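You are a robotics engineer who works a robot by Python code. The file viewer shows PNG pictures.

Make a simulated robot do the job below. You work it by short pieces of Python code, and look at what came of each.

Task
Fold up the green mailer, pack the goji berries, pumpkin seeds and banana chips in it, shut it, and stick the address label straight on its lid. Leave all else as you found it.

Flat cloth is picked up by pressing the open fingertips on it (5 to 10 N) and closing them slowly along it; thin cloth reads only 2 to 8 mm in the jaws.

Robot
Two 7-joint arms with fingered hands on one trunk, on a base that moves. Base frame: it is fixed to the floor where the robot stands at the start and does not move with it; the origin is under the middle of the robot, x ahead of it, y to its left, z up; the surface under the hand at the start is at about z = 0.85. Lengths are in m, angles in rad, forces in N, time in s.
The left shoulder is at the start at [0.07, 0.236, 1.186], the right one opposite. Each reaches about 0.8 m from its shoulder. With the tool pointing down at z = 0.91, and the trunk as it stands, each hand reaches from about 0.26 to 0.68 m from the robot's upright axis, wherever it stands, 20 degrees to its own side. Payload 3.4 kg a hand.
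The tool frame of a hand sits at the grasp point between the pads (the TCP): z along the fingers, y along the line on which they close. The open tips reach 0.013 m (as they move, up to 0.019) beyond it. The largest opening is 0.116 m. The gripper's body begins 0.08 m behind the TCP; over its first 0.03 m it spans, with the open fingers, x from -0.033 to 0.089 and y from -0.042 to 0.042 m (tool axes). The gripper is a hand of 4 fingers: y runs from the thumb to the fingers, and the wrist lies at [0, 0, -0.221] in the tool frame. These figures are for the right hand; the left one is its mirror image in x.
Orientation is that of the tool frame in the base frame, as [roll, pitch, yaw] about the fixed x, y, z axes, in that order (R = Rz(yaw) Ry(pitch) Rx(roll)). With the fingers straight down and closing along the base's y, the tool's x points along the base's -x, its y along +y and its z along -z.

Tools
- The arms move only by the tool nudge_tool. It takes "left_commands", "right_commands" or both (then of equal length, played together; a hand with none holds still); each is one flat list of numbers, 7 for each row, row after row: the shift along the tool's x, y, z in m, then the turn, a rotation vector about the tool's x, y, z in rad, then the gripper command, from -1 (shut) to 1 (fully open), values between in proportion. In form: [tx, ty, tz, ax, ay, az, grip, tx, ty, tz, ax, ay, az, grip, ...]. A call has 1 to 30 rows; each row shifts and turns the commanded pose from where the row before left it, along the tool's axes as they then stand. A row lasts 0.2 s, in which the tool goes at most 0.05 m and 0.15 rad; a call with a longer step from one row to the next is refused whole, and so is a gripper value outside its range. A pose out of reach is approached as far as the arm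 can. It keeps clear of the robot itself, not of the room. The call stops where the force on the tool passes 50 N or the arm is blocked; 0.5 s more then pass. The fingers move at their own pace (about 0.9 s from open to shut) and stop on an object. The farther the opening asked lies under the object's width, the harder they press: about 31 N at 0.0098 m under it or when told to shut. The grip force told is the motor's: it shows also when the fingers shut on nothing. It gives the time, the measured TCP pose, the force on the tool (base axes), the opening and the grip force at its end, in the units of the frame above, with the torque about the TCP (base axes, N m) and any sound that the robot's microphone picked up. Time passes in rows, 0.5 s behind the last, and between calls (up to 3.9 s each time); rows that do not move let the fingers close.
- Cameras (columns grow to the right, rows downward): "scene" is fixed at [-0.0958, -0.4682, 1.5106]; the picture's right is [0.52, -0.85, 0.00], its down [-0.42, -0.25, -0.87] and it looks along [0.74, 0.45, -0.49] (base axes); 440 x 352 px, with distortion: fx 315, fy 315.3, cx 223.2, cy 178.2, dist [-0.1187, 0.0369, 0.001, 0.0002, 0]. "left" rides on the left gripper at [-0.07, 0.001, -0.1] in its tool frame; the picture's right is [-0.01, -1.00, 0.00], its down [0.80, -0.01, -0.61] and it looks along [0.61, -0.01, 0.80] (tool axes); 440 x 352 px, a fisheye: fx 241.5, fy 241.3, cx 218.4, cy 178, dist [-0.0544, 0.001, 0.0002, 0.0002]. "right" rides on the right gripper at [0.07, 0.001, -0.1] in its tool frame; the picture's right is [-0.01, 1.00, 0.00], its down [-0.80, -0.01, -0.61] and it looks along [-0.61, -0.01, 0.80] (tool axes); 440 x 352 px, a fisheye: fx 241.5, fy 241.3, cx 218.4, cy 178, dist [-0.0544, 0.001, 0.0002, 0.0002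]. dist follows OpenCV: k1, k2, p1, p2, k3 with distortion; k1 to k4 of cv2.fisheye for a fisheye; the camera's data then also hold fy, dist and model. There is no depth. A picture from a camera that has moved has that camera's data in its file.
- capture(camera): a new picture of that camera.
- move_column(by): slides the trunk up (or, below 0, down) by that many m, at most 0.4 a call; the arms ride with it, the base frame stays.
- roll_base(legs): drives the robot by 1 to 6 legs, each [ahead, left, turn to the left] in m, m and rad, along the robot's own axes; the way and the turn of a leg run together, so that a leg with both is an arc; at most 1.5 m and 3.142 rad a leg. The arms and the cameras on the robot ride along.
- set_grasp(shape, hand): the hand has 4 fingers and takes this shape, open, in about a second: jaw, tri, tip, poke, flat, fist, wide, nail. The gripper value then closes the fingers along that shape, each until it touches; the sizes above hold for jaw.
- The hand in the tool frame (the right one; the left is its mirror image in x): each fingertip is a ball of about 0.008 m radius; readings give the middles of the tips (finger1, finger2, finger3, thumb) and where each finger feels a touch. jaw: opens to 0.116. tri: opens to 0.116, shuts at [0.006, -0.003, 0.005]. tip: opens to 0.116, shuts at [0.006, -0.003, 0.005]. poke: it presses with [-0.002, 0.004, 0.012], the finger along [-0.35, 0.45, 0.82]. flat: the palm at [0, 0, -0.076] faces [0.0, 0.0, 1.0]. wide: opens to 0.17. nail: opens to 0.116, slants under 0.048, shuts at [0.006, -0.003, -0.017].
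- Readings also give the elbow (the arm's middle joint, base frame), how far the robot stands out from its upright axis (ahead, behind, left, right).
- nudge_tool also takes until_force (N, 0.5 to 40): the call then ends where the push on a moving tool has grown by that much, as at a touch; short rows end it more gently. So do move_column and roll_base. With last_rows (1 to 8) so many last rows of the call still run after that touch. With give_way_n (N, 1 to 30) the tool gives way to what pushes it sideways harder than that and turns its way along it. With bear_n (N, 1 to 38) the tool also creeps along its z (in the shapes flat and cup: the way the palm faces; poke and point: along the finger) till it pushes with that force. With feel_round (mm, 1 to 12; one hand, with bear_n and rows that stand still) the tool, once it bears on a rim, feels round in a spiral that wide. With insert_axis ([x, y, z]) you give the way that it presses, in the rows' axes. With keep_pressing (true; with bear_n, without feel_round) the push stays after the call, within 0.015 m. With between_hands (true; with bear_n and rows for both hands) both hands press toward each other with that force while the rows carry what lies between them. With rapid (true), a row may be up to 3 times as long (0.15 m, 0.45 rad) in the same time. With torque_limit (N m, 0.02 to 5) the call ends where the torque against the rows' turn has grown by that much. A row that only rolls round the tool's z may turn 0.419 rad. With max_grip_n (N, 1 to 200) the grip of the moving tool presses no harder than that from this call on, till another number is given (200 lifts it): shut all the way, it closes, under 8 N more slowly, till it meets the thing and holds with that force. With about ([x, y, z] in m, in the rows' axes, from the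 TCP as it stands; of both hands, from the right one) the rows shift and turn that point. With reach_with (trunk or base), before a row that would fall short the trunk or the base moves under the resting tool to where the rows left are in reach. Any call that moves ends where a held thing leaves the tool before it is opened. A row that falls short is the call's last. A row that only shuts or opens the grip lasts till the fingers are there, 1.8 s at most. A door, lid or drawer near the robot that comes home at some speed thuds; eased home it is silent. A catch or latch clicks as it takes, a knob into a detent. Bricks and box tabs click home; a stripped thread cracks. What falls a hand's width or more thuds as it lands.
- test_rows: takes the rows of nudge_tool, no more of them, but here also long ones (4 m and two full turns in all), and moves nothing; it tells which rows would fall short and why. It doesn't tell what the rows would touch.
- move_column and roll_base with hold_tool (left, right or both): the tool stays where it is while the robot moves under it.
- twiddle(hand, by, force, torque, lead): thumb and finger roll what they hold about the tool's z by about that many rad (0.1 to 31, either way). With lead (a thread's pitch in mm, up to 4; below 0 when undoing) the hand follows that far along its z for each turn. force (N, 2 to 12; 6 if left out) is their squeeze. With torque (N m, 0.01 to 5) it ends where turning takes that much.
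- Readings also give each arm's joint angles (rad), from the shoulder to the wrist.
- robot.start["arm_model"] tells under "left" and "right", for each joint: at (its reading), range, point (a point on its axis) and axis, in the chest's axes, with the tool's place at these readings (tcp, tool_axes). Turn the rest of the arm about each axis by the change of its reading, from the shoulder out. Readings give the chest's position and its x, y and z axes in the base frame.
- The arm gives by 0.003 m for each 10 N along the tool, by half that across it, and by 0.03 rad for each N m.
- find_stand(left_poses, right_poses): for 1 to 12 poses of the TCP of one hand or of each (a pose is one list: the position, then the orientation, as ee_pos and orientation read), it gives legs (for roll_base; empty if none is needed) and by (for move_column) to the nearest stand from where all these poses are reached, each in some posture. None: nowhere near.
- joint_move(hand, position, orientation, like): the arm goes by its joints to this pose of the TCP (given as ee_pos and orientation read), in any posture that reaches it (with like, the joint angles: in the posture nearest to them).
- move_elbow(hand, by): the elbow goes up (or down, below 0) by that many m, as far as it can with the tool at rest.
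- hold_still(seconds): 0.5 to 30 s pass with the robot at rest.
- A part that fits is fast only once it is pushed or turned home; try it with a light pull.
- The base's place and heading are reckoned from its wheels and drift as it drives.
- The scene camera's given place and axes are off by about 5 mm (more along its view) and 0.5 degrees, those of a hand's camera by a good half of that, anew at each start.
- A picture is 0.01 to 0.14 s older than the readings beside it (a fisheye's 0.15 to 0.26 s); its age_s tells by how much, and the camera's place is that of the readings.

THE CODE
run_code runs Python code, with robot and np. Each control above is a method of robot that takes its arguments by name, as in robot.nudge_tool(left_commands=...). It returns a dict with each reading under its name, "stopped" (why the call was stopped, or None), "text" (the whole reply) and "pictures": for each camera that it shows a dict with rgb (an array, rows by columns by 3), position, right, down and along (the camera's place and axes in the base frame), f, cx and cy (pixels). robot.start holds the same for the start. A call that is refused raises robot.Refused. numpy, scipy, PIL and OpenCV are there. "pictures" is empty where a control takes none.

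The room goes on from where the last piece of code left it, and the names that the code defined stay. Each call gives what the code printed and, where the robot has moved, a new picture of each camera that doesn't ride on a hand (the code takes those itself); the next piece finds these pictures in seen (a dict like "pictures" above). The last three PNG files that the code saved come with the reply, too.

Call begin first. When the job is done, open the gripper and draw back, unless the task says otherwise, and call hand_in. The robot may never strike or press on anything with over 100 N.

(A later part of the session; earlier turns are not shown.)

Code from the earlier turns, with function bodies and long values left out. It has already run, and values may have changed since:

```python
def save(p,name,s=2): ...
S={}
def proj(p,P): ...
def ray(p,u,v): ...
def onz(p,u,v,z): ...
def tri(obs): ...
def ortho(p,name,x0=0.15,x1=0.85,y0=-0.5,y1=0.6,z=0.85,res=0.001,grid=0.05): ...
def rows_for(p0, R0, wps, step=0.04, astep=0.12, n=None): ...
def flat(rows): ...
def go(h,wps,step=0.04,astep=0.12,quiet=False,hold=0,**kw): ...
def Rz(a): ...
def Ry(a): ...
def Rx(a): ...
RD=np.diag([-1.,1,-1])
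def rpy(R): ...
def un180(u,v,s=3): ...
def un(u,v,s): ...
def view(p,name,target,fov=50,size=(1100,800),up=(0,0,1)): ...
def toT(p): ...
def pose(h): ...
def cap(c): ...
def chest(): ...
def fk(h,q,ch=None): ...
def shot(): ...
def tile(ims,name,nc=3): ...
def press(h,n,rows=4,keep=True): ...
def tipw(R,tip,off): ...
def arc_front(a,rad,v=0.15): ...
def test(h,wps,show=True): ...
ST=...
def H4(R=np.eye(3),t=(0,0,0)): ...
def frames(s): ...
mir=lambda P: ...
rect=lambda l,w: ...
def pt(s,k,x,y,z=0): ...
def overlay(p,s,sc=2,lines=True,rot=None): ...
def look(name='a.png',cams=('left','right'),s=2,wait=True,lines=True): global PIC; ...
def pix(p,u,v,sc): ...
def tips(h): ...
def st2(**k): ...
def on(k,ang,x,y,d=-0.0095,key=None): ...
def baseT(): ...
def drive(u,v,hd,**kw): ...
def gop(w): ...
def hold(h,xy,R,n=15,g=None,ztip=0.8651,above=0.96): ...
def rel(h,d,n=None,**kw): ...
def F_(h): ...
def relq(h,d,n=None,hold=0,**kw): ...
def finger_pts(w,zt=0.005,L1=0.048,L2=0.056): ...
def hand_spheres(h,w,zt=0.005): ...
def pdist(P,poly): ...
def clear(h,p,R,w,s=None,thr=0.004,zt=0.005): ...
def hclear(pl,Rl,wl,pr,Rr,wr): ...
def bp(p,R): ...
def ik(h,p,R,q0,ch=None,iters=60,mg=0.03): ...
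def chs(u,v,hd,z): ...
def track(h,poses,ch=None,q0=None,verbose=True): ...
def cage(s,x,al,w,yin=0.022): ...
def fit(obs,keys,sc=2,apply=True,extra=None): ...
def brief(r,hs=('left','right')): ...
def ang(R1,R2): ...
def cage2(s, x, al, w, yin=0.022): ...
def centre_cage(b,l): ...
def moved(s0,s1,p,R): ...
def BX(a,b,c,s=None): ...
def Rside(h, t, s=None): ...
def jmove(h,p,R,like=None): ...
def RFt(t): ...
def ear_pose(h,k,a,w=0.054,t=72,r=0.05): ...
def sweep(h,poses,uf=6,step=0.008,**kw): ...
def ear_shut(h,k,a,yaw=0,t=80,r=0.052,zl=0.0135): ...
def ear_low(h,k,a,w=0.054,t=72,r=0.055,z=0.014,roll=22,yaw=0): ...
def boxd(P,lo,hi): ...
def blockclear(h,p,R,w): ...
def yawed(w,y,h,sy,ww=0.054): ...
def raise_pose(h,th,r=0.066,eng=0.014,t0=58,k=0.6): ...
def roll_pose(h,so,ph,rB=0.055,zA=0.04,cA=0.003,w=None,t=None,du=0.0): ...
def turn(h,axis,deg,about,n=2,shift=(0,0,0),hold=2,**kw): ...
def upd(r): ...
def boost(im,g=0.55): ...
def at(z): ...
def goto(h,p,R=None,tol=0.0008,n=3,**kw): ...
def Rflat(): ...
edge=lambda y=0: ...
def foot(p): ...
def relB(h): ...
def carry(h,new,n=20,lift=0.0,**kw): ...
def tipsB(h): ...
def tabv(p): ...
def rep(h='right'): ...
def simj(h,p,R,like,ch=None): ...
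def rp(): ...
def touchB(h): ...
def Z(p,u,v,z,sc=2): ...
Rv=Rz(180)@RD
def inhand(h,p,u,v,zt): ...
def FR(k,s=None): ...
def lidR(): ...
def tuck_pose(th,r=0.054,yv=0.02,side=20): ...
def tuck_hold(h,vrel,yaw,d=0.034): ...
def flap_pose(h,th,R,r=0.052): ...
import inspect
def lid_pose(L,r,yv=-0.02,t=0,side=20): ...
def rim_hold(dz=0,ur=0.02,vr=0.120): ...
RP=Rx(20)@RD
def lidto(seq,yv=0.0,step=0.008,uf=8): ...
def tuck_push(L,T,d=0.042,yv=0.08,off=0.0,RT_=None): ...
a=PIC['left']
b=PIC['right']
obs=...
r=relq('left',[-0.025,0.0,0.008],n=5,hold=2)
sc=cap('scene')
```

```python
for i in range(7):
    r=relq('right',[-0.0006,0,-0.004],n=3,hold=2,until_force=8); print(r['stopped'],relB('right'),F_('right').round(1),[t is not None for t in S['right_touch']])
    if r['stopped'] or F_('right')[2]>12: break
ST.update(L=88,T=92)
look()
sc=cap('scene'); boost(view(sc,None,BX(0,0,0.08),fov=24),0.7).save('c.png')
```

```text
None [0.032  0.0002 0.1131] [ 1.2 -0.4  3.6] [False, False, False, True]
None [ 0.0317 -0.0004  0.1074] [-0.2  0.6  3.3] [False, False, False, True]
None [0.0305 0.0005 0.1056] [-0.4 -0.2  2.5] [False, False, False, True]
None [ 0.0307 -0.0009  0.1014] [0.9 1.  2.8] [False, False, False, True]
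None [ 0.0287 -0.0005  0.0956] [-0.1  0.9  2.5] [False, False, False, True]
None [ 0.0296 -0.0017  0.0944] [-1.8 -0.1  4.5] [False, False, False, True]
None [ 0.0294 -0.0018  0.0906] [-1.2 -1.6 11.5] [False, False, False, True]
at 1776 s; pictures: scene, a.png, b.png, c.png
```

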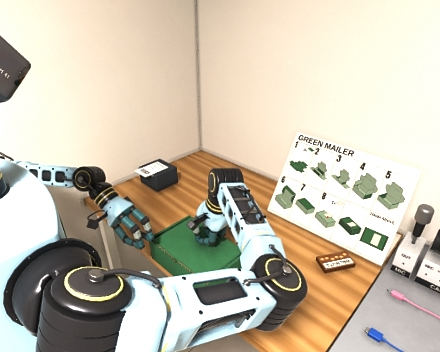

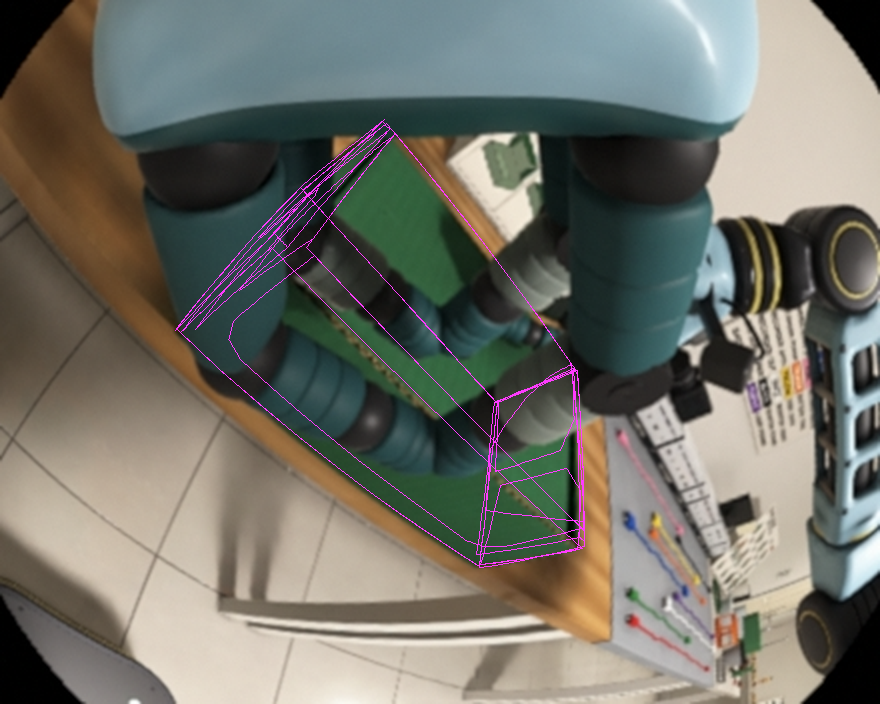

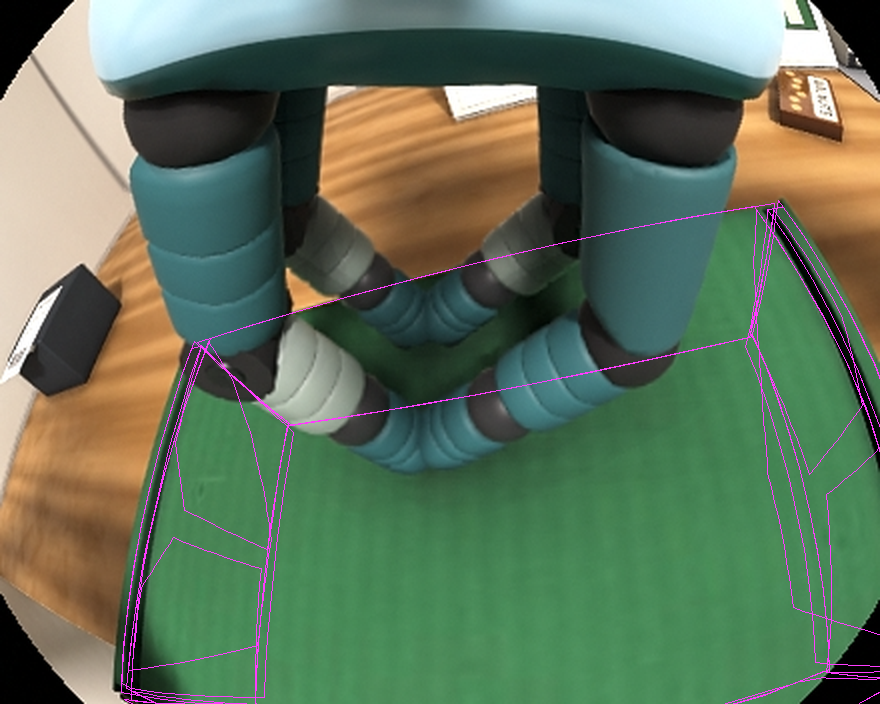

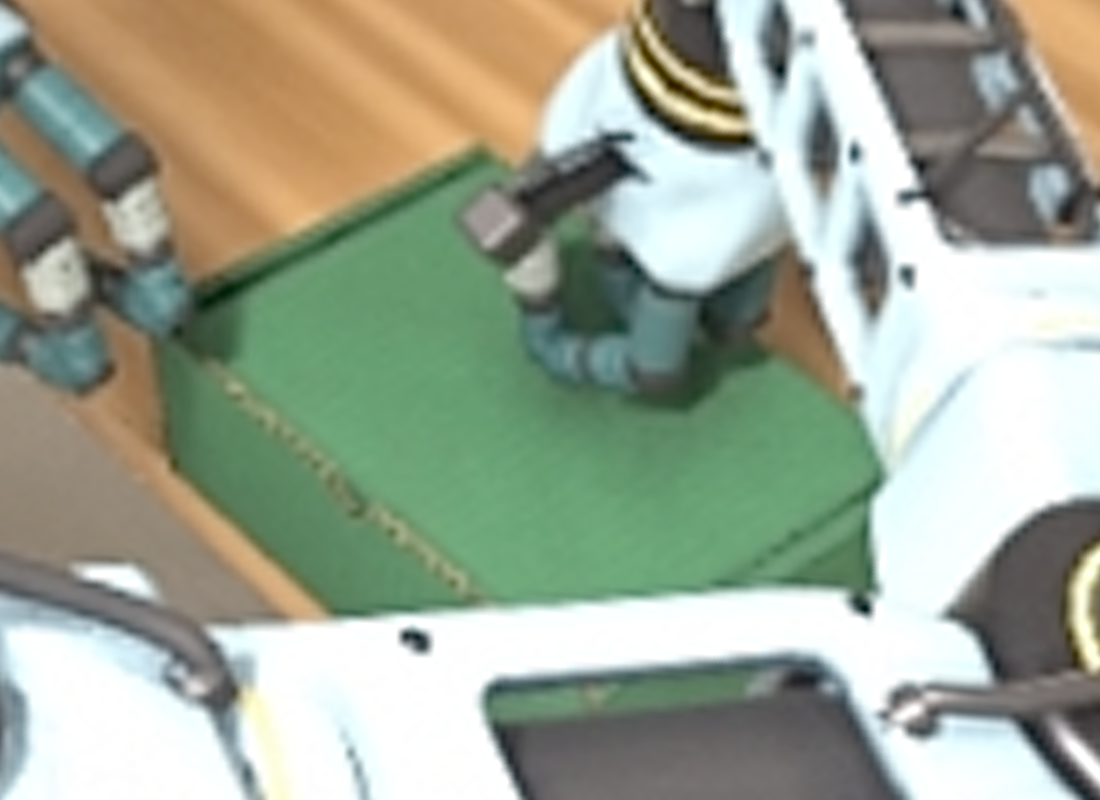

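```python
ST.update(L=92,T=92)
upd(robot.hold_still(seconds=20)); print(F_('right'))
Rl=Rz(-20)@Ry(15)@Rx(-35)@Rv
pl=np.array([0.42,0.14,1.04]); pr,Rr=pose('right')
print(hclear(pl,Rl,0.116,pr,Rr,0),clear('left',pl,Rl,0.116))
track('left',[(pose('left')[0]+[0,0.04,0.05],pose('left')[1]),(pl,Rl)])
print(test('left',[(pose('left')[0]+[0.01,0.05,0.04],pose('left')[1]),(pl,Rl)]))
```

```text
[-0.6663 -1.6751 10.6   ]
0.05 {}
   left 0 [ 0.23  1.56 -0.46  2.43 -1.12  0.68  2.3 ] elb [0.07 0.52 1.21] wr [0.28 0.31 1.16]
   left 0 [ 1.06  0.6  -0.81  1.46 -1.36  1.92  2.15] elb [0.25 0.38 1.12] wr [0.51 0.24 1.22]
every row is in reach
every row is in reach
at 1796 s; pictures: scene
```

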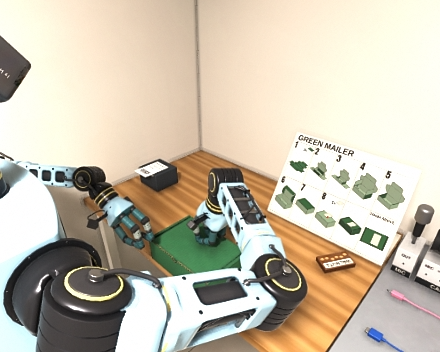

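```python
Rl=Ry(12)@Rx(-38)@Rv
pl=np.array([0.40,0.16,1.0])
print(hclear(pl,Rl,0.116,pr,Rr,0),clear('left',pl,Rl,0.116))
w=[(pose('left')[0]+[0.01,0.05,0.03],pose('left')[1]),(pl,Rl,1)]
if 'every row' in test('left',w):
    go('left',w,step=0.03,hold=4); print(F_('right'))
    upd(robot.hold_still(seconds=3))
    look(cams=('left',))
    boost(view(PIC['left'],None,BX(-0.03,0.02,0.07),fov=65),0.7).save('b.png')
```

```text
0.058 {}
every row is in reach
t=1798.3 stop=None
  left pT=[0.3989 0.1604 0.9992] z=[-0.16 -0.62 -0.77] y=[ 0.13 -0.79  0.6 ] F=[0.  0.  0.1] op=0.1159 gf=0.0 elb=[0.18 0.45 1.1 ]
[-1.3694 -0.2911 10.7   ]
at 1802 s; pictures: scene, a.png, b.png
```

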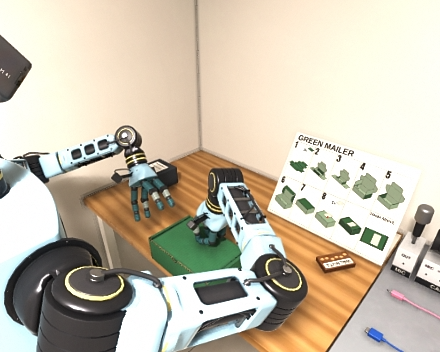

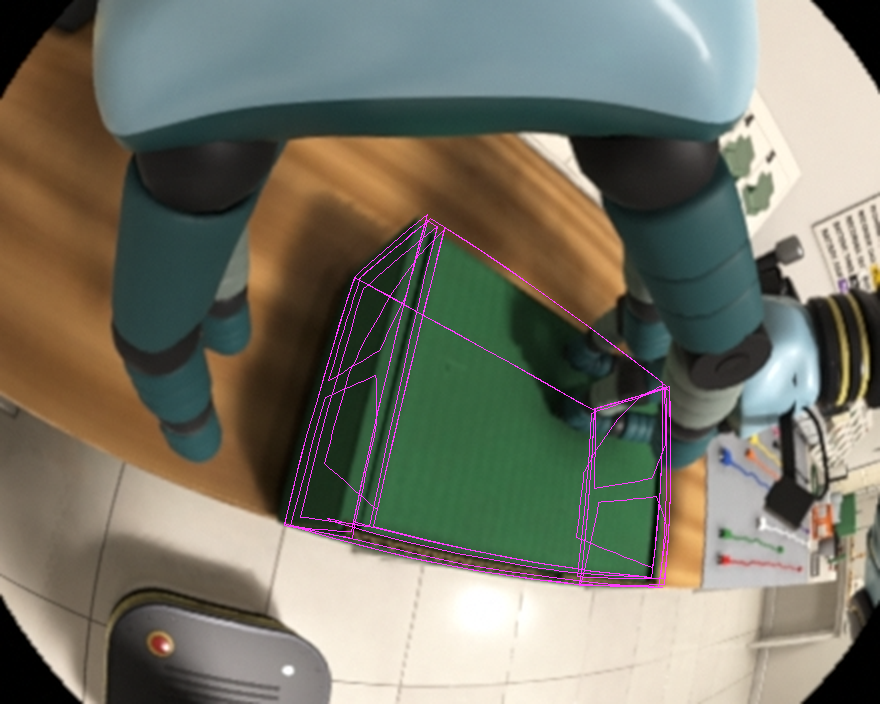

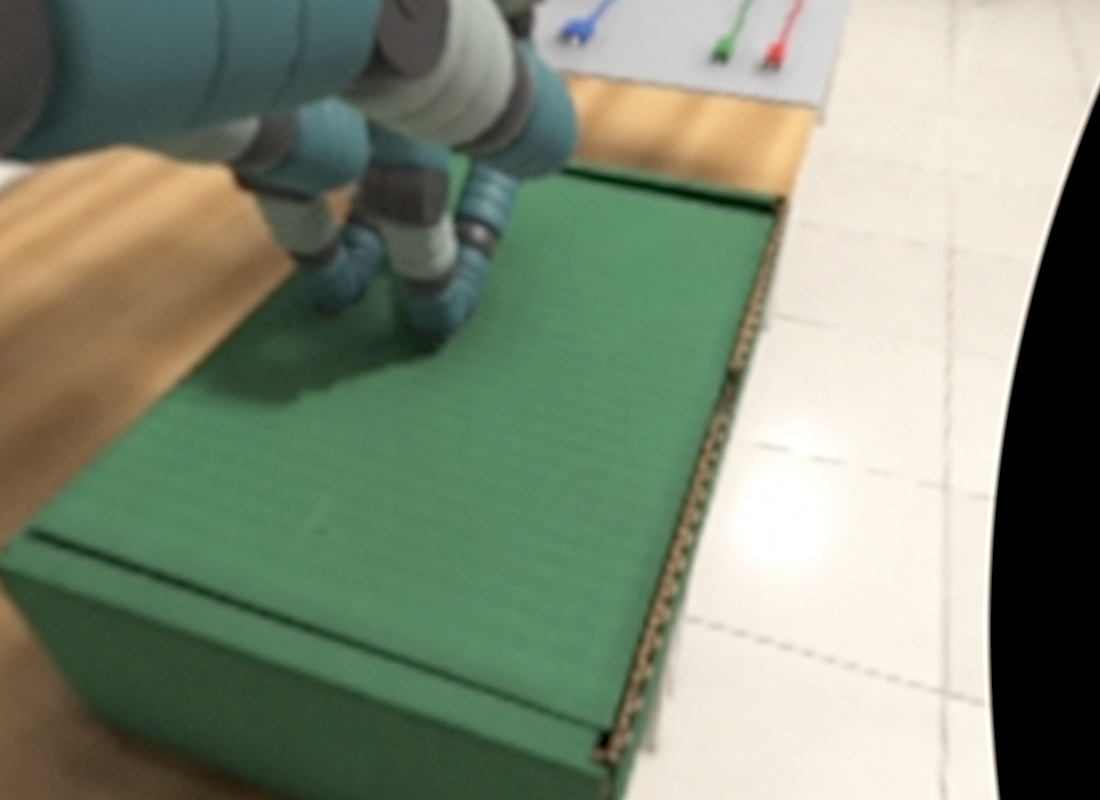

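```python
def RLab(pitch,yaw=0): return Rz(yaw)@Ry(-(90-pitch))@Rz(90)@Rv
print(RLab(10).round(2), S['left_joint angles'], chest())
p0,R0=pose('left')
for yaw in (0,20):
  print('yaw',yaw)
  track('left',[(np.array([0.47,0.30,1.04]),Rv),(np.array([0.50,0.44,1.02]),RLab(50,yaw)),(np.array([0.52,0.49,0.95]),RLab(15,yaw)),(np.array([0.585,0.495,0.92]),RLab(5,yaw)),(np.array([0.50,0.40,1.0]),RLab(20,yaw))])
```

```text
[[ 0.    0.17  0.98]
 [ 1.   -0.    0.  ]
 [ 0.    0.98 -0.17]] [0.756, 0.918, -0.696, 1.826, -1.353, 1.541, 2.361] (array([-0.026 ,  0.0089,  1.2182]), array([[ 1.    , -0.0042,  0.0014],
       [ 0.0042,  1.    ,  0.0005],
       [-0.0014, -0.0005,  1.    ]]))
yaw 0
   left 0 [ 1.16  0.89 -0.89  1.64 -1.81  1.93  2.19] elb [0.22 0.44 1.16] wr [0.47 0.3  1.26]
   left 0 [ 0.29  0.45  0.4   1.94 -2.59  1.67  2.97] elb [0.13 0.37 0.99] wr [0.36 0.44 1.19]
   left 0 [-0.02  0.22  0.62  1.73 -2.09  0.78  2.28] elb [0.06 0.32 0.95] wr [0.31 0.49 1.01]
   left 0 [ 0.2   0.22  0.58  1.29 -1.66  0.62  1.71] elb [0.12 0.32 0.97] wr [0.36 0.49 0.94]
   left 0 [-0.1   0.11  0.49  2.14 -2.51  0.96  2.72] elb [0.04 0.29 0.95] wr [0.29 0.4  1.08]
yaw 20
   left 0 [ 1.16  0.89 -0.89  1.64 -1.81  1.93  2.19] elb [0.22 0.44 1.16] wr [0.47 0.3  1.26]
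   left 37 [ 0.33  0.23  0.5   1.99 -2.83  1.69  2.97] elb [0.15 0.32 0.98] wr [0.35 0.43 1.18]
   left 0 [-0.04  0.08  0.5   1.87 -2.83  0.57  2.92] elb [0.05 0.28 0.95] wr [0.32 0.42 1.01]
   left 0 [ 0.11  0.17  0.37  1.44 -2.75  0.13  2.87] elb [0.1  0.3  0.96] wr [0.38 0.42 0.94]
   left 24 [ 0.05 -0.37  0.59  2.19 -2.83  0.87  2.53] elb [0.08 0.16 0.96] wr [0.29 0.35 1.06]
at 1802 s; pictures: none, as the robot has not moved
```

```python
w=[(np.array([0.47,0.28,1.05]),Ry(-10)@Rx(-10)@Rv),(np.array([0.60,0.48,1.02]),Rz(10)@Ry(-20)@Rv)]
track('left',w)
t=test('left',w)
print(blockclear('left',*w[1],0.116))
```

```text
left 0 [ 1.03  1.01 -0.75  1.81 -1.74  1.72  2.21] elb [0.19 0.47 1.15] wr [0.43 0.32 1.26]
   left 0 [ 1.21  0.86 -0.83  1.   -2.08  1.47  1.73] elb [0.23 0.44 1.17] wr [0.53 0.47 1.23]
every row is in reach
0.079
at 1802 s; pictures: scene
```

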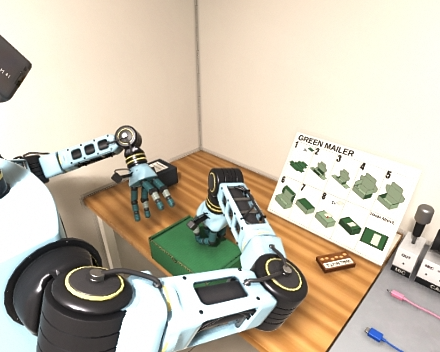

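```python
w=[(np.array([0.47,0.28,1.05]),Ry(-10)@Rx(-10)@Rv),(np.array([0.59,0.47,1.02]),Rz(0)@Ry(-5)@Rv)]
t=test('left',w)
if 'every row' in t:
    go('left',w,step=0.03,hold=2); print(F_('right'),S['left_joint angles'])
    look(cams=('left',),lines=False); LB1=PIC['left']
    ortho(LB1,'b.png',0.53,0.75,0.39,0.61,z=0.92,res=0.00025,grid=0.02)
```

```text
every row is in reach
t=1806.1 stop=None
  left pT=[0.5895 0.4711 1.0194] z=[ 0.09  0.   -1.  ] y=[-0.01 -1.   -0.  ] F=[-1.1 -0.6 -0.6] op=0.1159 gf=0.0 elb=[0.28 0.38 1.21]
[-0.835  -2.3244 10.3   ] [1.463, 0.611, -0.969, 0.475, -2.08, 1.639, 1.358]
at 1807 s; pictures: scene, a.png, b.png
```

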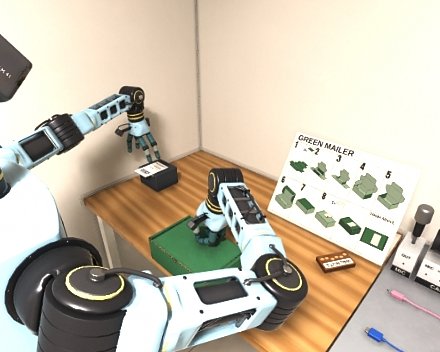

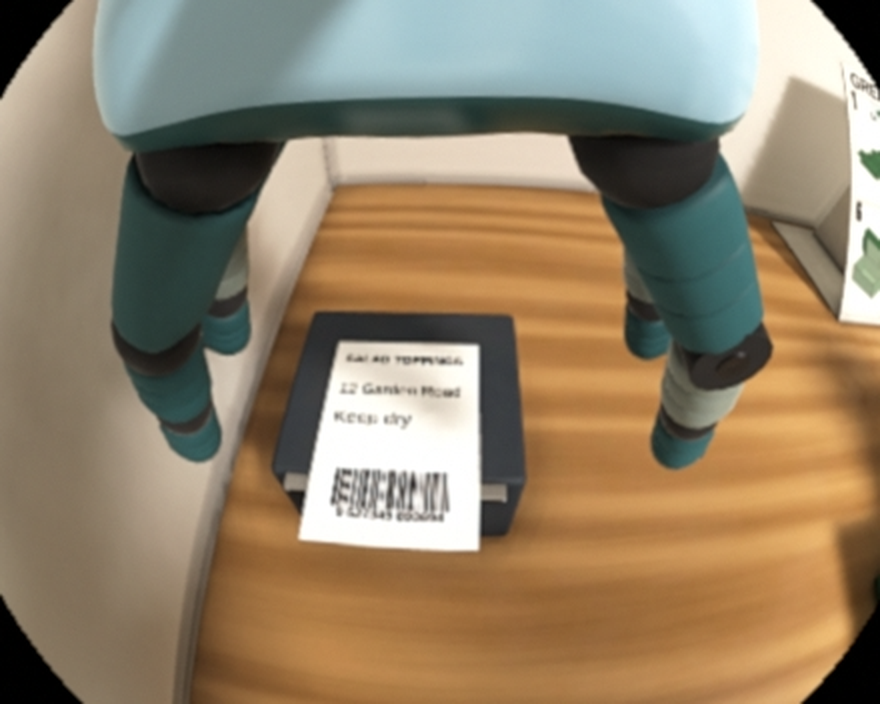

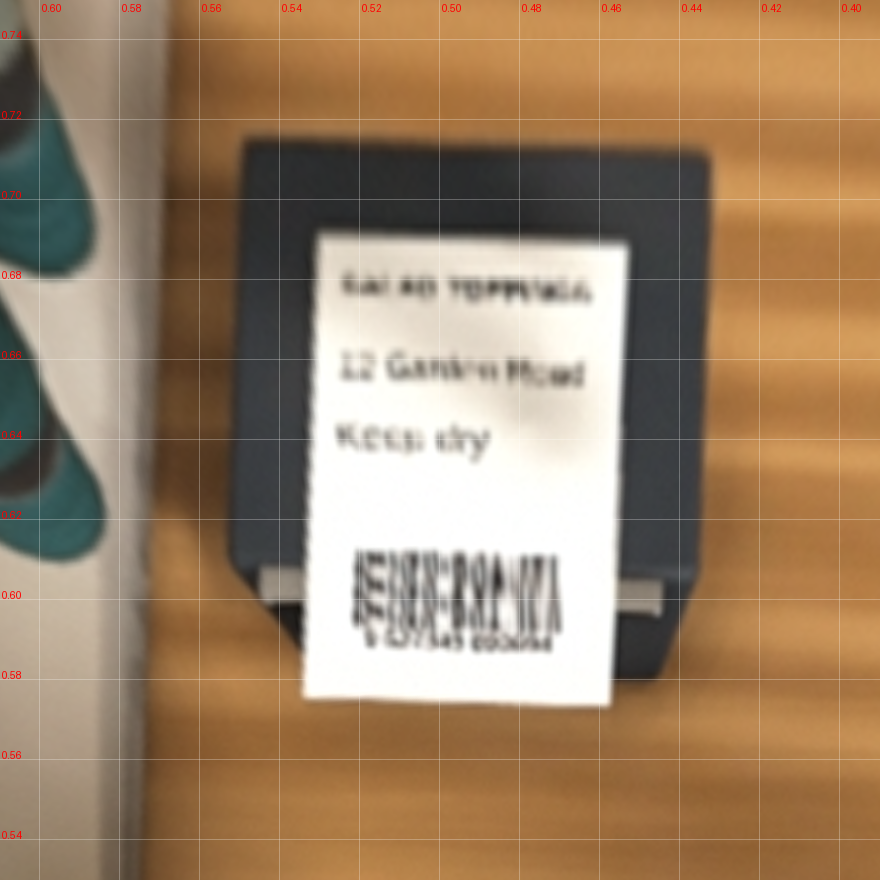

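```python
w=[(np.array([0.58,0.47,1.02]),Ry(-50)@Rv),(np.array([0.55,0.48,0.99]),RLab(20,-2)@Rz(45)),(np.array([0.53,0.495,0.93]),RLab(8,-2)),(np.array([0.585,0.495,0.92]),RLab(5,-2))]
for p,R in w: print(R[:,0].round(2),R[:,1].round(2),blockclear('left',p,R,0.06))
track('left',w); test('left',w)
q=np.array([0.2,0.22,0.58,1.29,-1.66,0.62,1.71])
for bu,bv in((-0.03,0.007),(-0.10,-0.08),(-0.13,-0.15)):
    print(bu,bv); 
    off=np.array([bu+0.03,bv-0.007,0])
    track('left',[(np.array([0.52,0.49,0.97])+off,RLab(10,-2)),(np.array([0.50,0.30,1.0])+off,RLab(10,-2)),(np.array([0.39,0.0,1.02]),RLab(10,-2)),(np.array([0.39,0.0,0.97]),RLab(30,-2))],ch=chs(bu,bv,0,1.218),q0=q)
```

```text
[ 0.64 -0.    0.77] [-0. -1. -0.] 0.072
[0.27 0.7  0.66] [ 0.22 -0.72  0.66] 0.022
[0.03 1.   0.  ] [ 0.14 -0.    0.99] 0.012
[0.03 1.   0.  ] [ 0.09 -0.    1.  ] -0.009
   left 0 [ 0.69  1.33 -0.73  1.63 -2.    0.72  1.9 ] elb [0.11 0.51 1.17] wr [0.41 0.47 1.16]
   left 0 [-0.26  1.26  0.02  1.74 -2.5   0.2   2.97] elb [0.04 0.51 1.13] wr [0.34 0.49 1.07]
   left 0 [-0.08  1.29 -0.49  1.54 -1.68 -0.43  2.97] elb [0.06 0.5  1.13] wr [0.31 0.5  0.96]
   left 7 [ 0.6   1.2  -1.21  1.31 -1.57 -0.53  2.97] elb [0.12 0.49 1.12] wr [0.36 0.49 0.94]
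every row is in reach
-0.03 0.007
   left 0 [-0.06  0.3   0.59  1.7  -1.89  0.7   2.21] elb [0.05 0.34 0.96] wr [0.3  0.5  1.01]
   left 0 [-0.21 -0.16  0.3   2.21 -2.6   0.69  2.55] elb [0.01 0.21 0.95] wr [0.28 0.31 1.04]
   left 49 [-0.86 -0.37 -0.6   2.22 -2.83 -0.05  2.17] elb [-0.14  0.13  1.04] wr [0.16 0.05 1.01]
   left 87 [-0.86 -0.37 -0.47  2.25 -2.83  0.25  2.32] elb [-0.13  0.13  1.03] wr [0.16 0.08 0.99]
-0.1 -0.08
   left 0 [-0.06  0.3   0.59  1.7  -1.89  0.7   2.21] elb [-0.02  0.25  0.96] wr [0.23 0.41 1.01]
   left 0 [-0.21 -0.16  0.3   2.21 -2.6   0.69  2.55] elb [-0.06  0.12  0.95] wr [0.21 0.22 1.04]
   left 42 [-0.53 -0.37 -0.26  2.25 -2.83  0.32  2.41] elb [-0.14  0.05  0.99] wr [0.17 0.05 1.02]
   left 71 [-0.44 -0.37 -0.12  2.25 -2.83  0.72  2.53] elb [-0.11  0.05  0.98] wr [0.19 0.09 1.02]
-0.13 -0.15
   left 0 [-0.06  0.3   0.59  1.7  -1.89  0.7   2.21] elb [-0.05  0.18  0.96] wr [0.2  0.34 1.01]
   left 0 [-0.21 -0.16  0.3   2.21 -2.6   0.69  2.55] elb [-0.09  0.05  0.95] wr [0.18 0.15 1.04]
   left 24 [-0.35 -0.37 -0.05  2.26 -2.83  0.53  2.5 ] elb [-0.12 -0.02  0.97] wr [0.17 0.03 1.04]
   left 52 [-0.24 -0.37  0.08  2.23 -2.83  0.91  2.56] elb [-0.1  -0.01  0.96] wr [0.19 0.07 1.04]
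at 1807 s; pictures: scene
```

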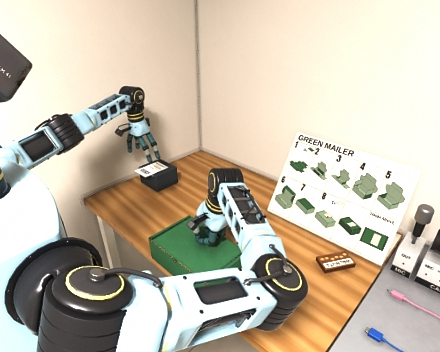

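```python
for i in range(8):
    upd(robot.hold_still(seconds=30)); print(round(S['time']),F_('right').round(2),relB('right'))
```

```text
1837 [-0.6  -1.05 10.4 ] [ 0.0297 -0.0014  0.0905]
1867 [ 0.02 -0.1  10.4 ] [ 0.0298 -0.0012  0.0905]
1897 [ 0.66 -0.68 11.4 ] [ 0.0298 -0.0012  0.0904]
1927 [ 0.14 -0.17  9.7 ] [ 0.0297 -0.0006  0.0903]
1957 [ 0.58 -0.8   9.6 ] [ 0.0297 -0.0006  0.0902]
1987 [ 0.89 -0.32  8.6 ] [ 0.0296 -0.0008  0.0902]
2017 [0.73 0.87 9.2 ] [ 0.0295 -0.0008  0.0902]
2047 [0.76 0.26 8.2 ] [ 0.0294 -0.0008  0.0902]
at 2047 s; pictures: scene
```

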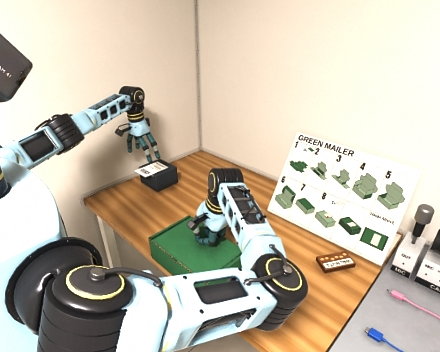

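```python
for i in range(5):
    r=relq('right',[0,0,0.003],n=2,hold=3); print(relB('right'),F_('right').round(1),[t is not None for t in S['right_touch']])
go('right',[(BX(0.03,-0.02,0.17),RP,1)],step=0.02,hold=3)
upd(robot.hold_still(seconds=10))
look(cams=('right',))
sc=cap('scene'); boost(view(sc,None,BX(0,0,0.08),fov=24),0.7).save('c.png')
```

```text
[ 0.0295 -0.0006  0.0905] [-0.8 -0.1  4.5] [False, False, False, True]
[ 0.0282 -0.0005  0.0926] [1.3 1.6 1. ] [False, False, False, True]
[ 0.0287 -0.0012  0.0959] [0.3 0.1 0.1] [False, False, False, True]
[ 0.0286 -0.0018  0.0992] [-0.1 -0.1  0. ] [False, False, False, True]
[ 0.0289 -0.0023  0.101 ] [ 0.3  0.3 -0.1] [False, False, False, True]
t=2054.1 stop=None
  right pT=[0.4646 0.0018 1.0215] z=[ 0.    0.34 -0.94] y=[0.   0.94 0.34] F=[0.2 0.1 0.1] op=0.1162 gf=0.0 elb=[ 0.29 -0.32  1.15]
at 2065 s; pictures: scene, a.png, c.png
```

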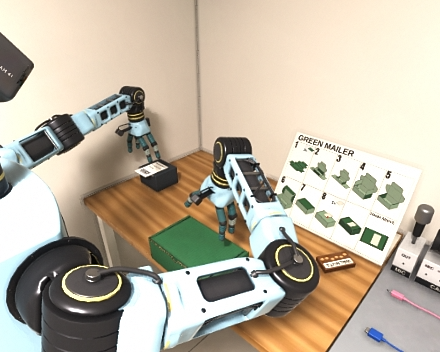

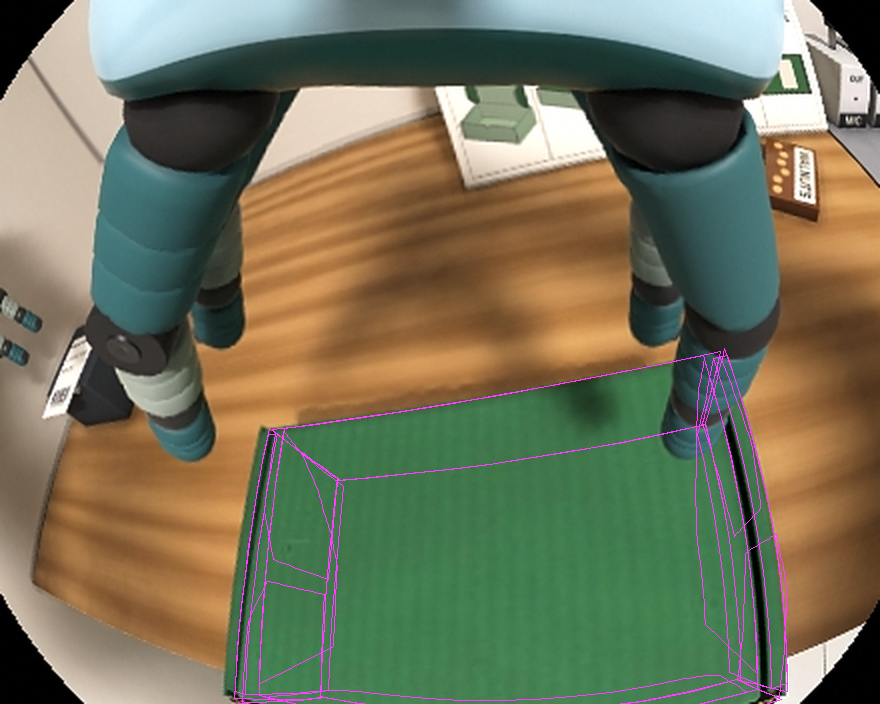

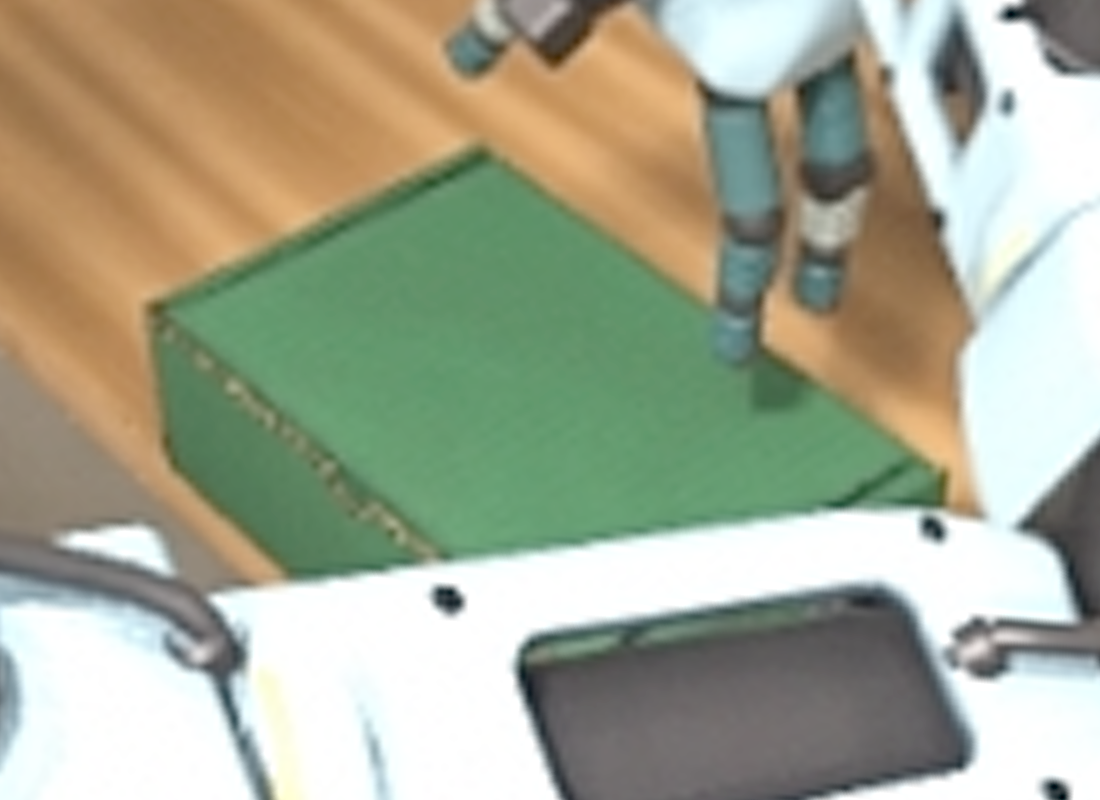

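```python
w=[(np.array([0.56,-0.10,1.06]),Rz(0)@Ry(-30)@Rx(5)@RD)]
if 'every row' in test('right',w):
    go('right',w,step=0.03,hold=2)
    look(cams=('right',),lines=False)
    view(PIC['right'],'b.png',[0.80,-0.13,0.93],fov=50)
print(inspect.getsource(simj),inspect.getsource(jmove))
pp=np.array([0.52,0.495,0.935]); Rp=RLab(8,-2)
for seed in ([0.0,0.3,0.5,1.7,1.2,-0.7,-1.0],[0,0.7,-0.1,1.7,0.5,-0.3,0.2],[0,1.1,-0.4,1.7,-1.5,-0.4,2.6],[0,1.1,-0.4,1.7,1.5,0.4,-0.2]):
    q,e,pts=ik('left',pp,Rp,np.array(seed,float)); print(q.round(2),round(e*1000),pts[3].round(2))
```

```text
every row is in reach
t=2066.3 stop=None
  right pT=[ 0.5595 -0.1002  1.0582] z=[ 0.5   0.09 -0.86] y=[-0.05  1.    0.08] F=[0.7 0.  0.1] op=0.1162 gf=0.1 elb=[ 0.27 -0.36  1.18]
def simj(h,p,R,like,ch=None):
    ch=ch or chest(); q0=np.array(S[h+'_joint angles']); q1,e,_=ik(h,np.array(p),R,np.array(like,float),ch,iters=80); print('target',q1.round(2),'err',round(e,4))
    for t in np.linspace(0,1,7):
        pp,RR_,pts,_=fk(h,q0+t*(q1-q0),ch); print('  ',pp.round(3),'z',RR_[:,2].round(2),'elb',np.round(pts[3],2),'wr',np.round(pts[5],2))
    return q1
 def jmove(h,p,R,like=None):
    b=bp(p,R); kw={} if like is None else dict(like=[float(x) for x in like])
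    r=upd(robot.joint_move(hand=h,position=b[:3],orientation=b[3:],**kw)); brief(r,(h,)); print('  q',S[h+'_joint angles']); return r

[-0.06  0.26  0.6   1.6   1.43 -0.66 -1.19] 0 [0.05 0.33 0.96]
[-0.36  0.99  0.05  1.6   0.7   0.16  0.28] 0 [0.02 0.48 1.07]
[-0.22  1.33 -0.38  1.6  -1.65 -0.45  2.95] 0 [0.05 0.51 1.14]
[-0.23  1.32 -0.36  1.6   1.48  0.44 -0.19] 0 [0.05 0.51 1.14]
at 2067 s; pictures: scene, a.png, b.png
```

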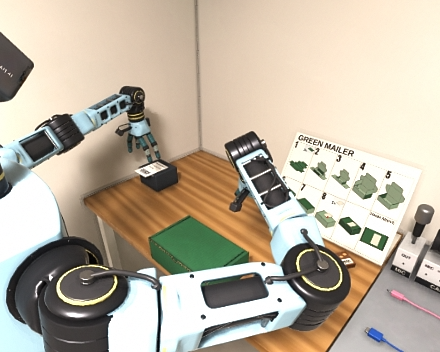

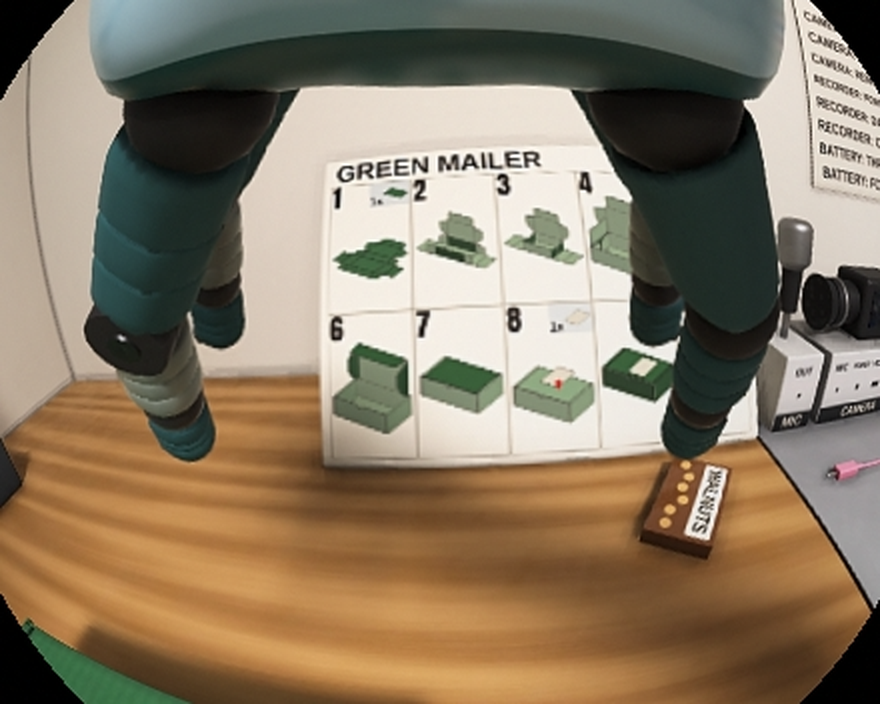

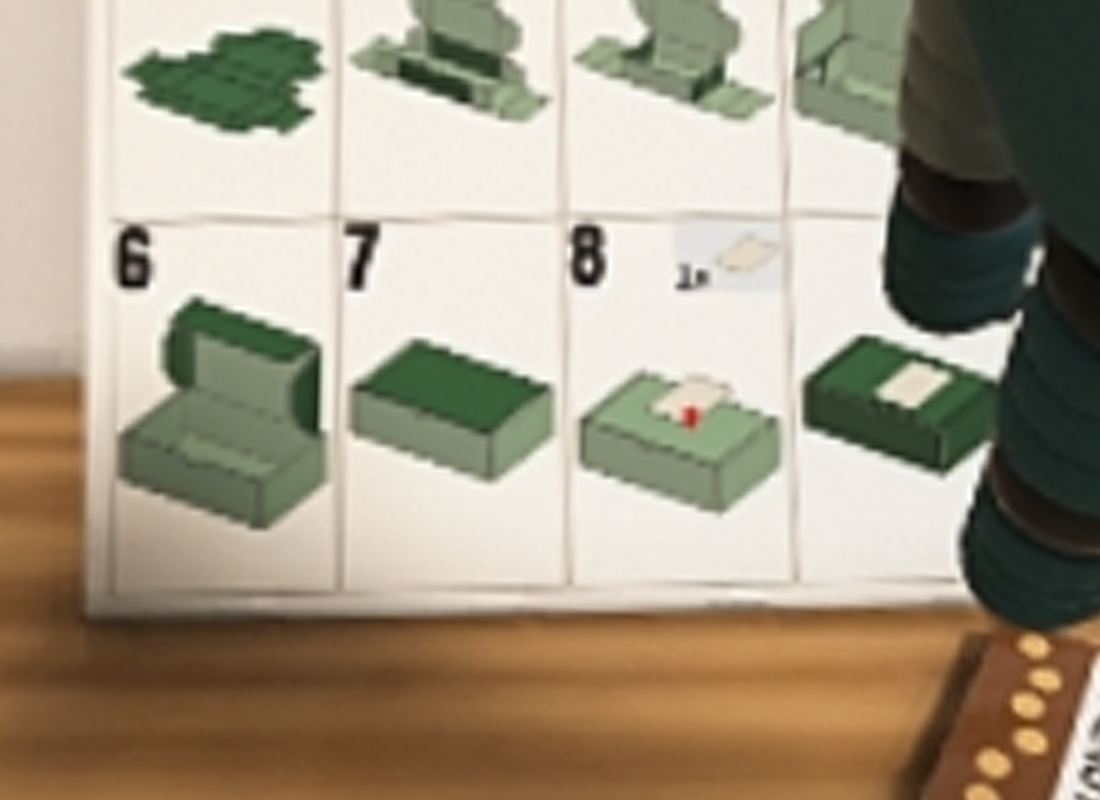

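```python
def rebase(p,R,b0,b1):
    M=Rz(b1[2]-b0[2]); return np.array([b1[0],b1[1],0])+M@(np.array(p)-[b0[0],b0[1],0]),M@R
b0=(-0.026,0.009,0)
for seed in ([-0.06,0.26,0.6,1.6,1.43,-0.66,-1.19],[-0.36,0.99,0.05,1.6,0.7,0.16,0.28],[-0.23,1.32,-0.36,1.6,1.48,0.44,-0.19]):
    print('seed',seed)
    track('left',[(np.array([0.585,0.495,0.92]),RLab(3,-2)),(np.array([0.52,0.49,0.98]),RLab(10,-2))],q0=seed)
    for b1 in((-0.10,-0.18,20),):
        track('left',[rebase(np.array([0.52,0.49,0.98]),RLab(10,-2),b0,b1),(np.array([0.39,0.05,1.02]),RLab(10,-2)),(np.array([0.39,0.0,0.97]),RLab(30,-2)),(np.array([0.33,0.0,0.99]),RLab(30,-2))],ch=chs(*b1,1.218),q0=seed)
    simj('left',pp+[0,0,0.06],Rp,seed)
```

```text
seed [-0.06, 0.26, 0.6, 1.6, 1.43, -0.66, -1.19]
   left 0 [ 0.2   0.24  0.57  1.25  1.61 -0.65 -1.54] elb [0.12 0.33 0.97] wr [0.36 0.5  0.93]
   left 0 [-0.11  0.36  0.56  1.75  1.25 -0.65 -0.85] elb [0.04 0.36 0.97] wr [0.3  0.5  1.02]
   left 0 [-0.09  0.33  0.59  1.75  1.23 -0.69 -0.88] elb [-0.15  0.16  0.96] wr [0.04 0.39 1.02]
   left 0 [-0.19 -0.36 -0.2   2.13  0.23 -0.7  -0.6 ] elb [-0.1  -0.04  0.96] wr [0.17 0.06 1.06]
   left 0 [-0.11 -0.37 -0.37  2.05 -0.19 -1.02 -0.25] elb [-0.08 -0.04  0.97] wr [0.2  0.01 1.08]
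   left 0 [-0.29 -0.31 -0.45  2.31 -0.21 -1.1  -0.26] elb [-0.13 -0.04  0.97] wr [0.14 0.01 1.1 ]
target [-0.09  0.34  0.59  1.76  1.27 -0.68 -0.89] err 0.0001
   [0.588 0.472 1.021] z [ 0.09  0.   -1.  ] elb [0.28 0.39 1.21] wr [0.57 0.47 1.24]
   [0.673 0.283 1.035] z [ 0.45 -0.62 -0.64] elb [0.27 0.38 1.15] wr [0.57 0.42 1.18]
   [0.701 0.228 1.138] z [ 0.66 -0.75  0.06] elb [0.25 0.37 1.1 ] wr [0.56 0.39 1.13]
   [0.703 0.327 1.186] z [ 0.83 -0.32  0.46] elb [0.22 0.37 1.05] wr [0.52 0.4  1.08]
   [0.672 0.455 1.123] z [0.94 0.14 0.32] elb [0.17 0.36 1.01] wr [0.47 0.42 1.05]
   [0.608 0.511 1.027] z [ 0.98  0.22 -0.01] elb [0.11 0.36 0.98] wr [0.39 0.46 1.03]
   [0.52  0.495 0.995] z [ 0.99 -0.03 -0.14] elb [0.04 0.35 0.97] wr [0.3  0.5  1.03]
seed [-0.36, 0.99, 0.05, 1.6, 0.7, 0.16, 0.28]
   left 0 [ 0.11  0.92 -0.34  1.25  0.63  0.32  0.33] elb [0.09 0.46 1.05] wr [0.36 0.5  0.93]
   left 0 [-0.46  1.03  0.23  1.75  0.79  0.    0.25] elb [0.01 0.48 1.09] wr [0.3  0.5  1.02]
   left 0 [-0.47  1.04  0.23  1.75  0.74  0.01  0.3 ] elb [-0.23  0.28  1.09] wr [0.04 0.39 1.02]
   left 0 [-0.05  0.1  -0.41  2.13 -0.02 -0.66  0.1 ] elb [-0.11  0.08  0.94] wr [0.17 0.06 1.06]
   left 0 [ 0.04 -0.07 -0.51  2.05 -0.15 -1.07  0.1 ] elb [-0.07  0.05  0.95] wr [0.2  0.01 1.08]
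   left 0 [-0.12  0.   -0.54  2.31 -0.18 -1.16  0.1 ] elb [-0.12  0.05  0.94] wr [0.14 0.01 1.1 ]
target [-0.49  1.04  0.27  1.76  0.75  0.03  0.3 ] err 0.0001
   [0.588 0.472 1.021] z [ 0.09  0.   -1.  ] elb [0.28 0.39 1.21] wr [0.57 0.47 1.24]
   [0.619 0.365 0.962] z [ 0.31 -0.49 -0.81] elb [0.25 0.41 1.14] wr [0.55 0.47 1.14]
   [0.626 0.32  0.978] z [ 0.54 -0.74 -0.41] elb [0.21 0.42 1.09] wr [0.51 0.48 1.07]
   [0.617 0.352 1.017] z [ 0.75 -0.66 -0.03] elb [0.15 0.44 1.06] wr [0.45 0.5  1.02]
   [0.594 0.424 1.04 ] z [ 0.91 -0.39  0.16] elb [0.1  0.46 1.05] wr [0.39 0.51 1.01]
   [0.559 0.485 1.031] z [ 0.99 -0.13  0.1 ] elb [0.04 0.47 1.06] wr [0.34 0.51 1.01]
   [0.52  0.495 0.995] z [ 0.99 -0.03 -0.14] elb [0.   0.49 1.09] wr [0.3  0.5  1.03]
seed [-0.23, 1.32, -0.36, 1.6, 1.48, 0.44, -0.19]
   left 0 [ 0.23  1.05 -0.61  1.25  1.05  0.41  0.09] elb [0.1  0.47 1.08] wr [0.36 0.5  0.93]
   left 0 [-0.66  1.4   0.13  1.75  1.73  0.35 -0.37] elb [0.04 0.52 1.17] wr [0.3  0.5  1.02]
   left 0 [-0.43  1.63 -0.26  1.75  1.83  0.54 -0.26] elb [-0.18  0.33  1.21] wr [0.04 0.39 1.02]
   left 0 [ 0.45  0.68 -0.96  2.13  2.79  0.79 -2.03] elb [-0.06  0.25  1.02] wr [0.17 0.06 1.06]
   left 16 [ 0.01 -0.11 -0.55  2.04  2.83  1.06 -2.97] elb [-0.08  0.03  0.95] wr [ 0.2  -0.02  1.08]
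   left 13 [-0.13 -0.01 -0.6   2.3   2.83  1.15 -2.97] elb [-0.12  0.04  0.94] wr [ 0.14 -0.01  1.1 ]
target [-0.49  1.73 -0.26  1.76  1.85  0.65 -0.19] err 0.0003
   [0.588 0.472 1.021] z [ 0.09  0.   -1.  ] elb [0.28 0.39 1.21] wr [0.57 0.47 1.24]
   [0.577 0.396 0.962] z [ 0.23 -0.56 -0.8 ] elb [0.24 0.43 1.15] wr [0.53 0.52 1.14]
   [0.554 0.373 0.992] z [ 0.41 -0.83 -0.37] elb [0.18 0.46 1.12] wr [0.46 0.56 1.07]
   [0.535 0.405 1.056] z [ 0.61 -0.79  0.05] elb [0.12 0.49 1.12] wr [0.4  0.58 1.04]
   [0.527 0.46  1.101] z [ 0.79 -0.54  0.28] elb [0.08 0.51 1.15] wr [0.35 0.58 1.04]
   [0.531 0.501 1.087] z [ 0.95 -0.23  0.22] elb [0.06 0.52 1.2 ] wr [0.32 0.55 1.04]
   [0.52  0.495 0.995] z [ 0.99 -0.03 -0.14] elb [0.08 0.52 1.24] wr [0.3  0.5  1.03]
at 2067 s; pictures: none, as the robot has not moved
```

```python
go('right',[(np.array([0.46,-0.17,1.08]),RD)],step=0.03,hold=1)
like=[-0.15,0.45,0.53,1.76,1.22,-0.6,-0.75]
q1=simj('left',np.array([0.51,0.495,0.985]),RLab(10,-2),like)
jmove('left',np.array([0.51,0.495,0.985]),RLab(10,-2),like=q1)
look(cams=('left',),lines=False); LB2=PIC['left']
```

```text
t=2068.5 stop=None
  right pT=[ 0.4618 -0.1707  1.0806] z=[ 0.01 -0.   -1.  ] y=[-0.  1. -0.] F=[-0.1 -0.4 -0.1] op=0.1162 gf=0.0 elb=[ 0.26 -0.39  1.21]
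target [-0.19  0.43  0.54  1.77  1.32 -0.59 -0.83] err 0.0
   [0.588 0.471 1.021] z [ 0.09  0.   -1.  ] elb [0.28 0.38 1.21] wr [0.57 0.47 1.24]
   [0.666 0.294 1.024] z [ 0.44 -0.61 -0.66] elb [0.27 0.38 1.15] wr [0.57 0.43 1.17]
   [0.692 0.244 1.115] z [ 0.66 -0.75  0.02] elb [0.24 0.38 1.09] wr [0.55 0.41 1.11]
   [0.691 0.339 1.161] z [ 0.84 -0.34  0.43] elb [0.2  0.38 1.04] wr [0.51 0.42 1.07]
   [0.656 0.464 1.105] z [0.94 0.12 0.32] elb [0.15 0.38 1.01] wr [0.45 0.44 1.03]
   [0.591 0.519 1.016] z [ 0.98  0.21 -0.01] elb [0.09 0.37 0.98] wr [0.38 0.47 1.02]
   [0.51  0.495 0.985] z [ 0.98 -0.03 -0.17] elb [0.02 0.37 0.98] wr [0.29 0.5  1.02]
t=2072.8 stop=None
  left pT=[0.5095 0.495  0.9853] z=[ 0.98 -0.03 -0.17] y=[ 0.17 -0.01  0.98] F=[0.6 0.9 0.4] op=0.1159 gf=0.0 elb=[-0.01  0.44  1.03]
  q [-0.389, 0.75, 0.4, 1.791, 1.454, -0.272, -0.651]
at 2073 s; pictures: scene, a.png
```

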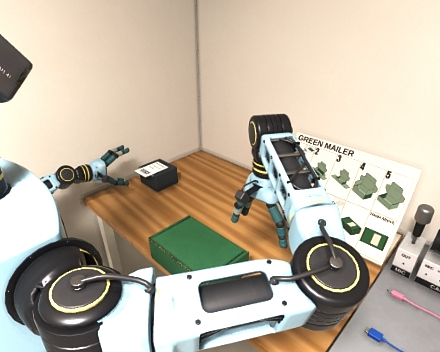

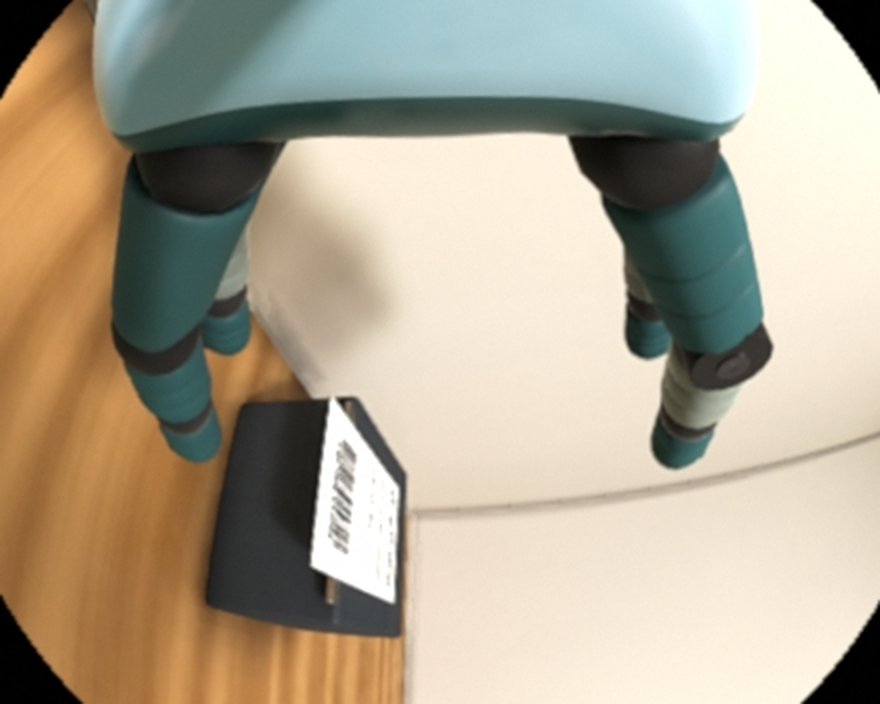

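```python
p=np.array([0.53,0.495,0.925]); R=RLab(5,-2)
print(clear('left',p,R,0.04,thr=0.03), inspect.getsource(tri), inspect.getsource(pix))
if 'every row' in test('left',[(p,R)]):
    go('left',[(pose('left')[0],None,gop(0.04))],hold=5,quiet=True)
    goto('left',p,R,step=0.015,until_force=10); brief(robot.hold_still(seconds=1),('left',)); print(S['left_joint angles'])
    look(cams=('left',),lines=False); LB3=PIC['left']
    boost(view(LB3,None,[0.6,0.49,0.915],fov=55),0.7).save('b.png')
```

```text
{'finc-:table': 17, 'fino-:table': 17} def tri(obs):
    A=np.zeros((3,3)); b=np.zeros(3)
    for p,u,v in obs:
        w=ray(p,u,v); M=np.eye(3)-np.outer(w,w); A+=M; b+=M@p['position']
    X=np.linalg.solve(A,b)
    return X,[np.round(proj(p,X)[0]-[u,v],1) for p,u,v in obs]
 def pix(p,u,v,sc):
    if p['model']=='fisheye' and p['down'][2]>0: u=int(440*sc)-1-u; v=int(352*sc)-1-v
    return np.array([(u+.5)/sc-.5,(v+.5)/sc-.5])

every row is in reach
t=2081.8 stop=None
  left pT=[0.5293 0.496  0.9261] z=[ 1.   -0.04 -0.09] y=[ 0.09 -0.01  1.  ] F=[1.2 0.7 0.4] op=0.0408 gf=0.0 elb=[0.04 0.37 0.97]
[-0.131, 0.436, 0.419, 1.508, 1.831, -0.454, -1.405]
at 2082 s; pictures: scene, a.png, b.png
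```

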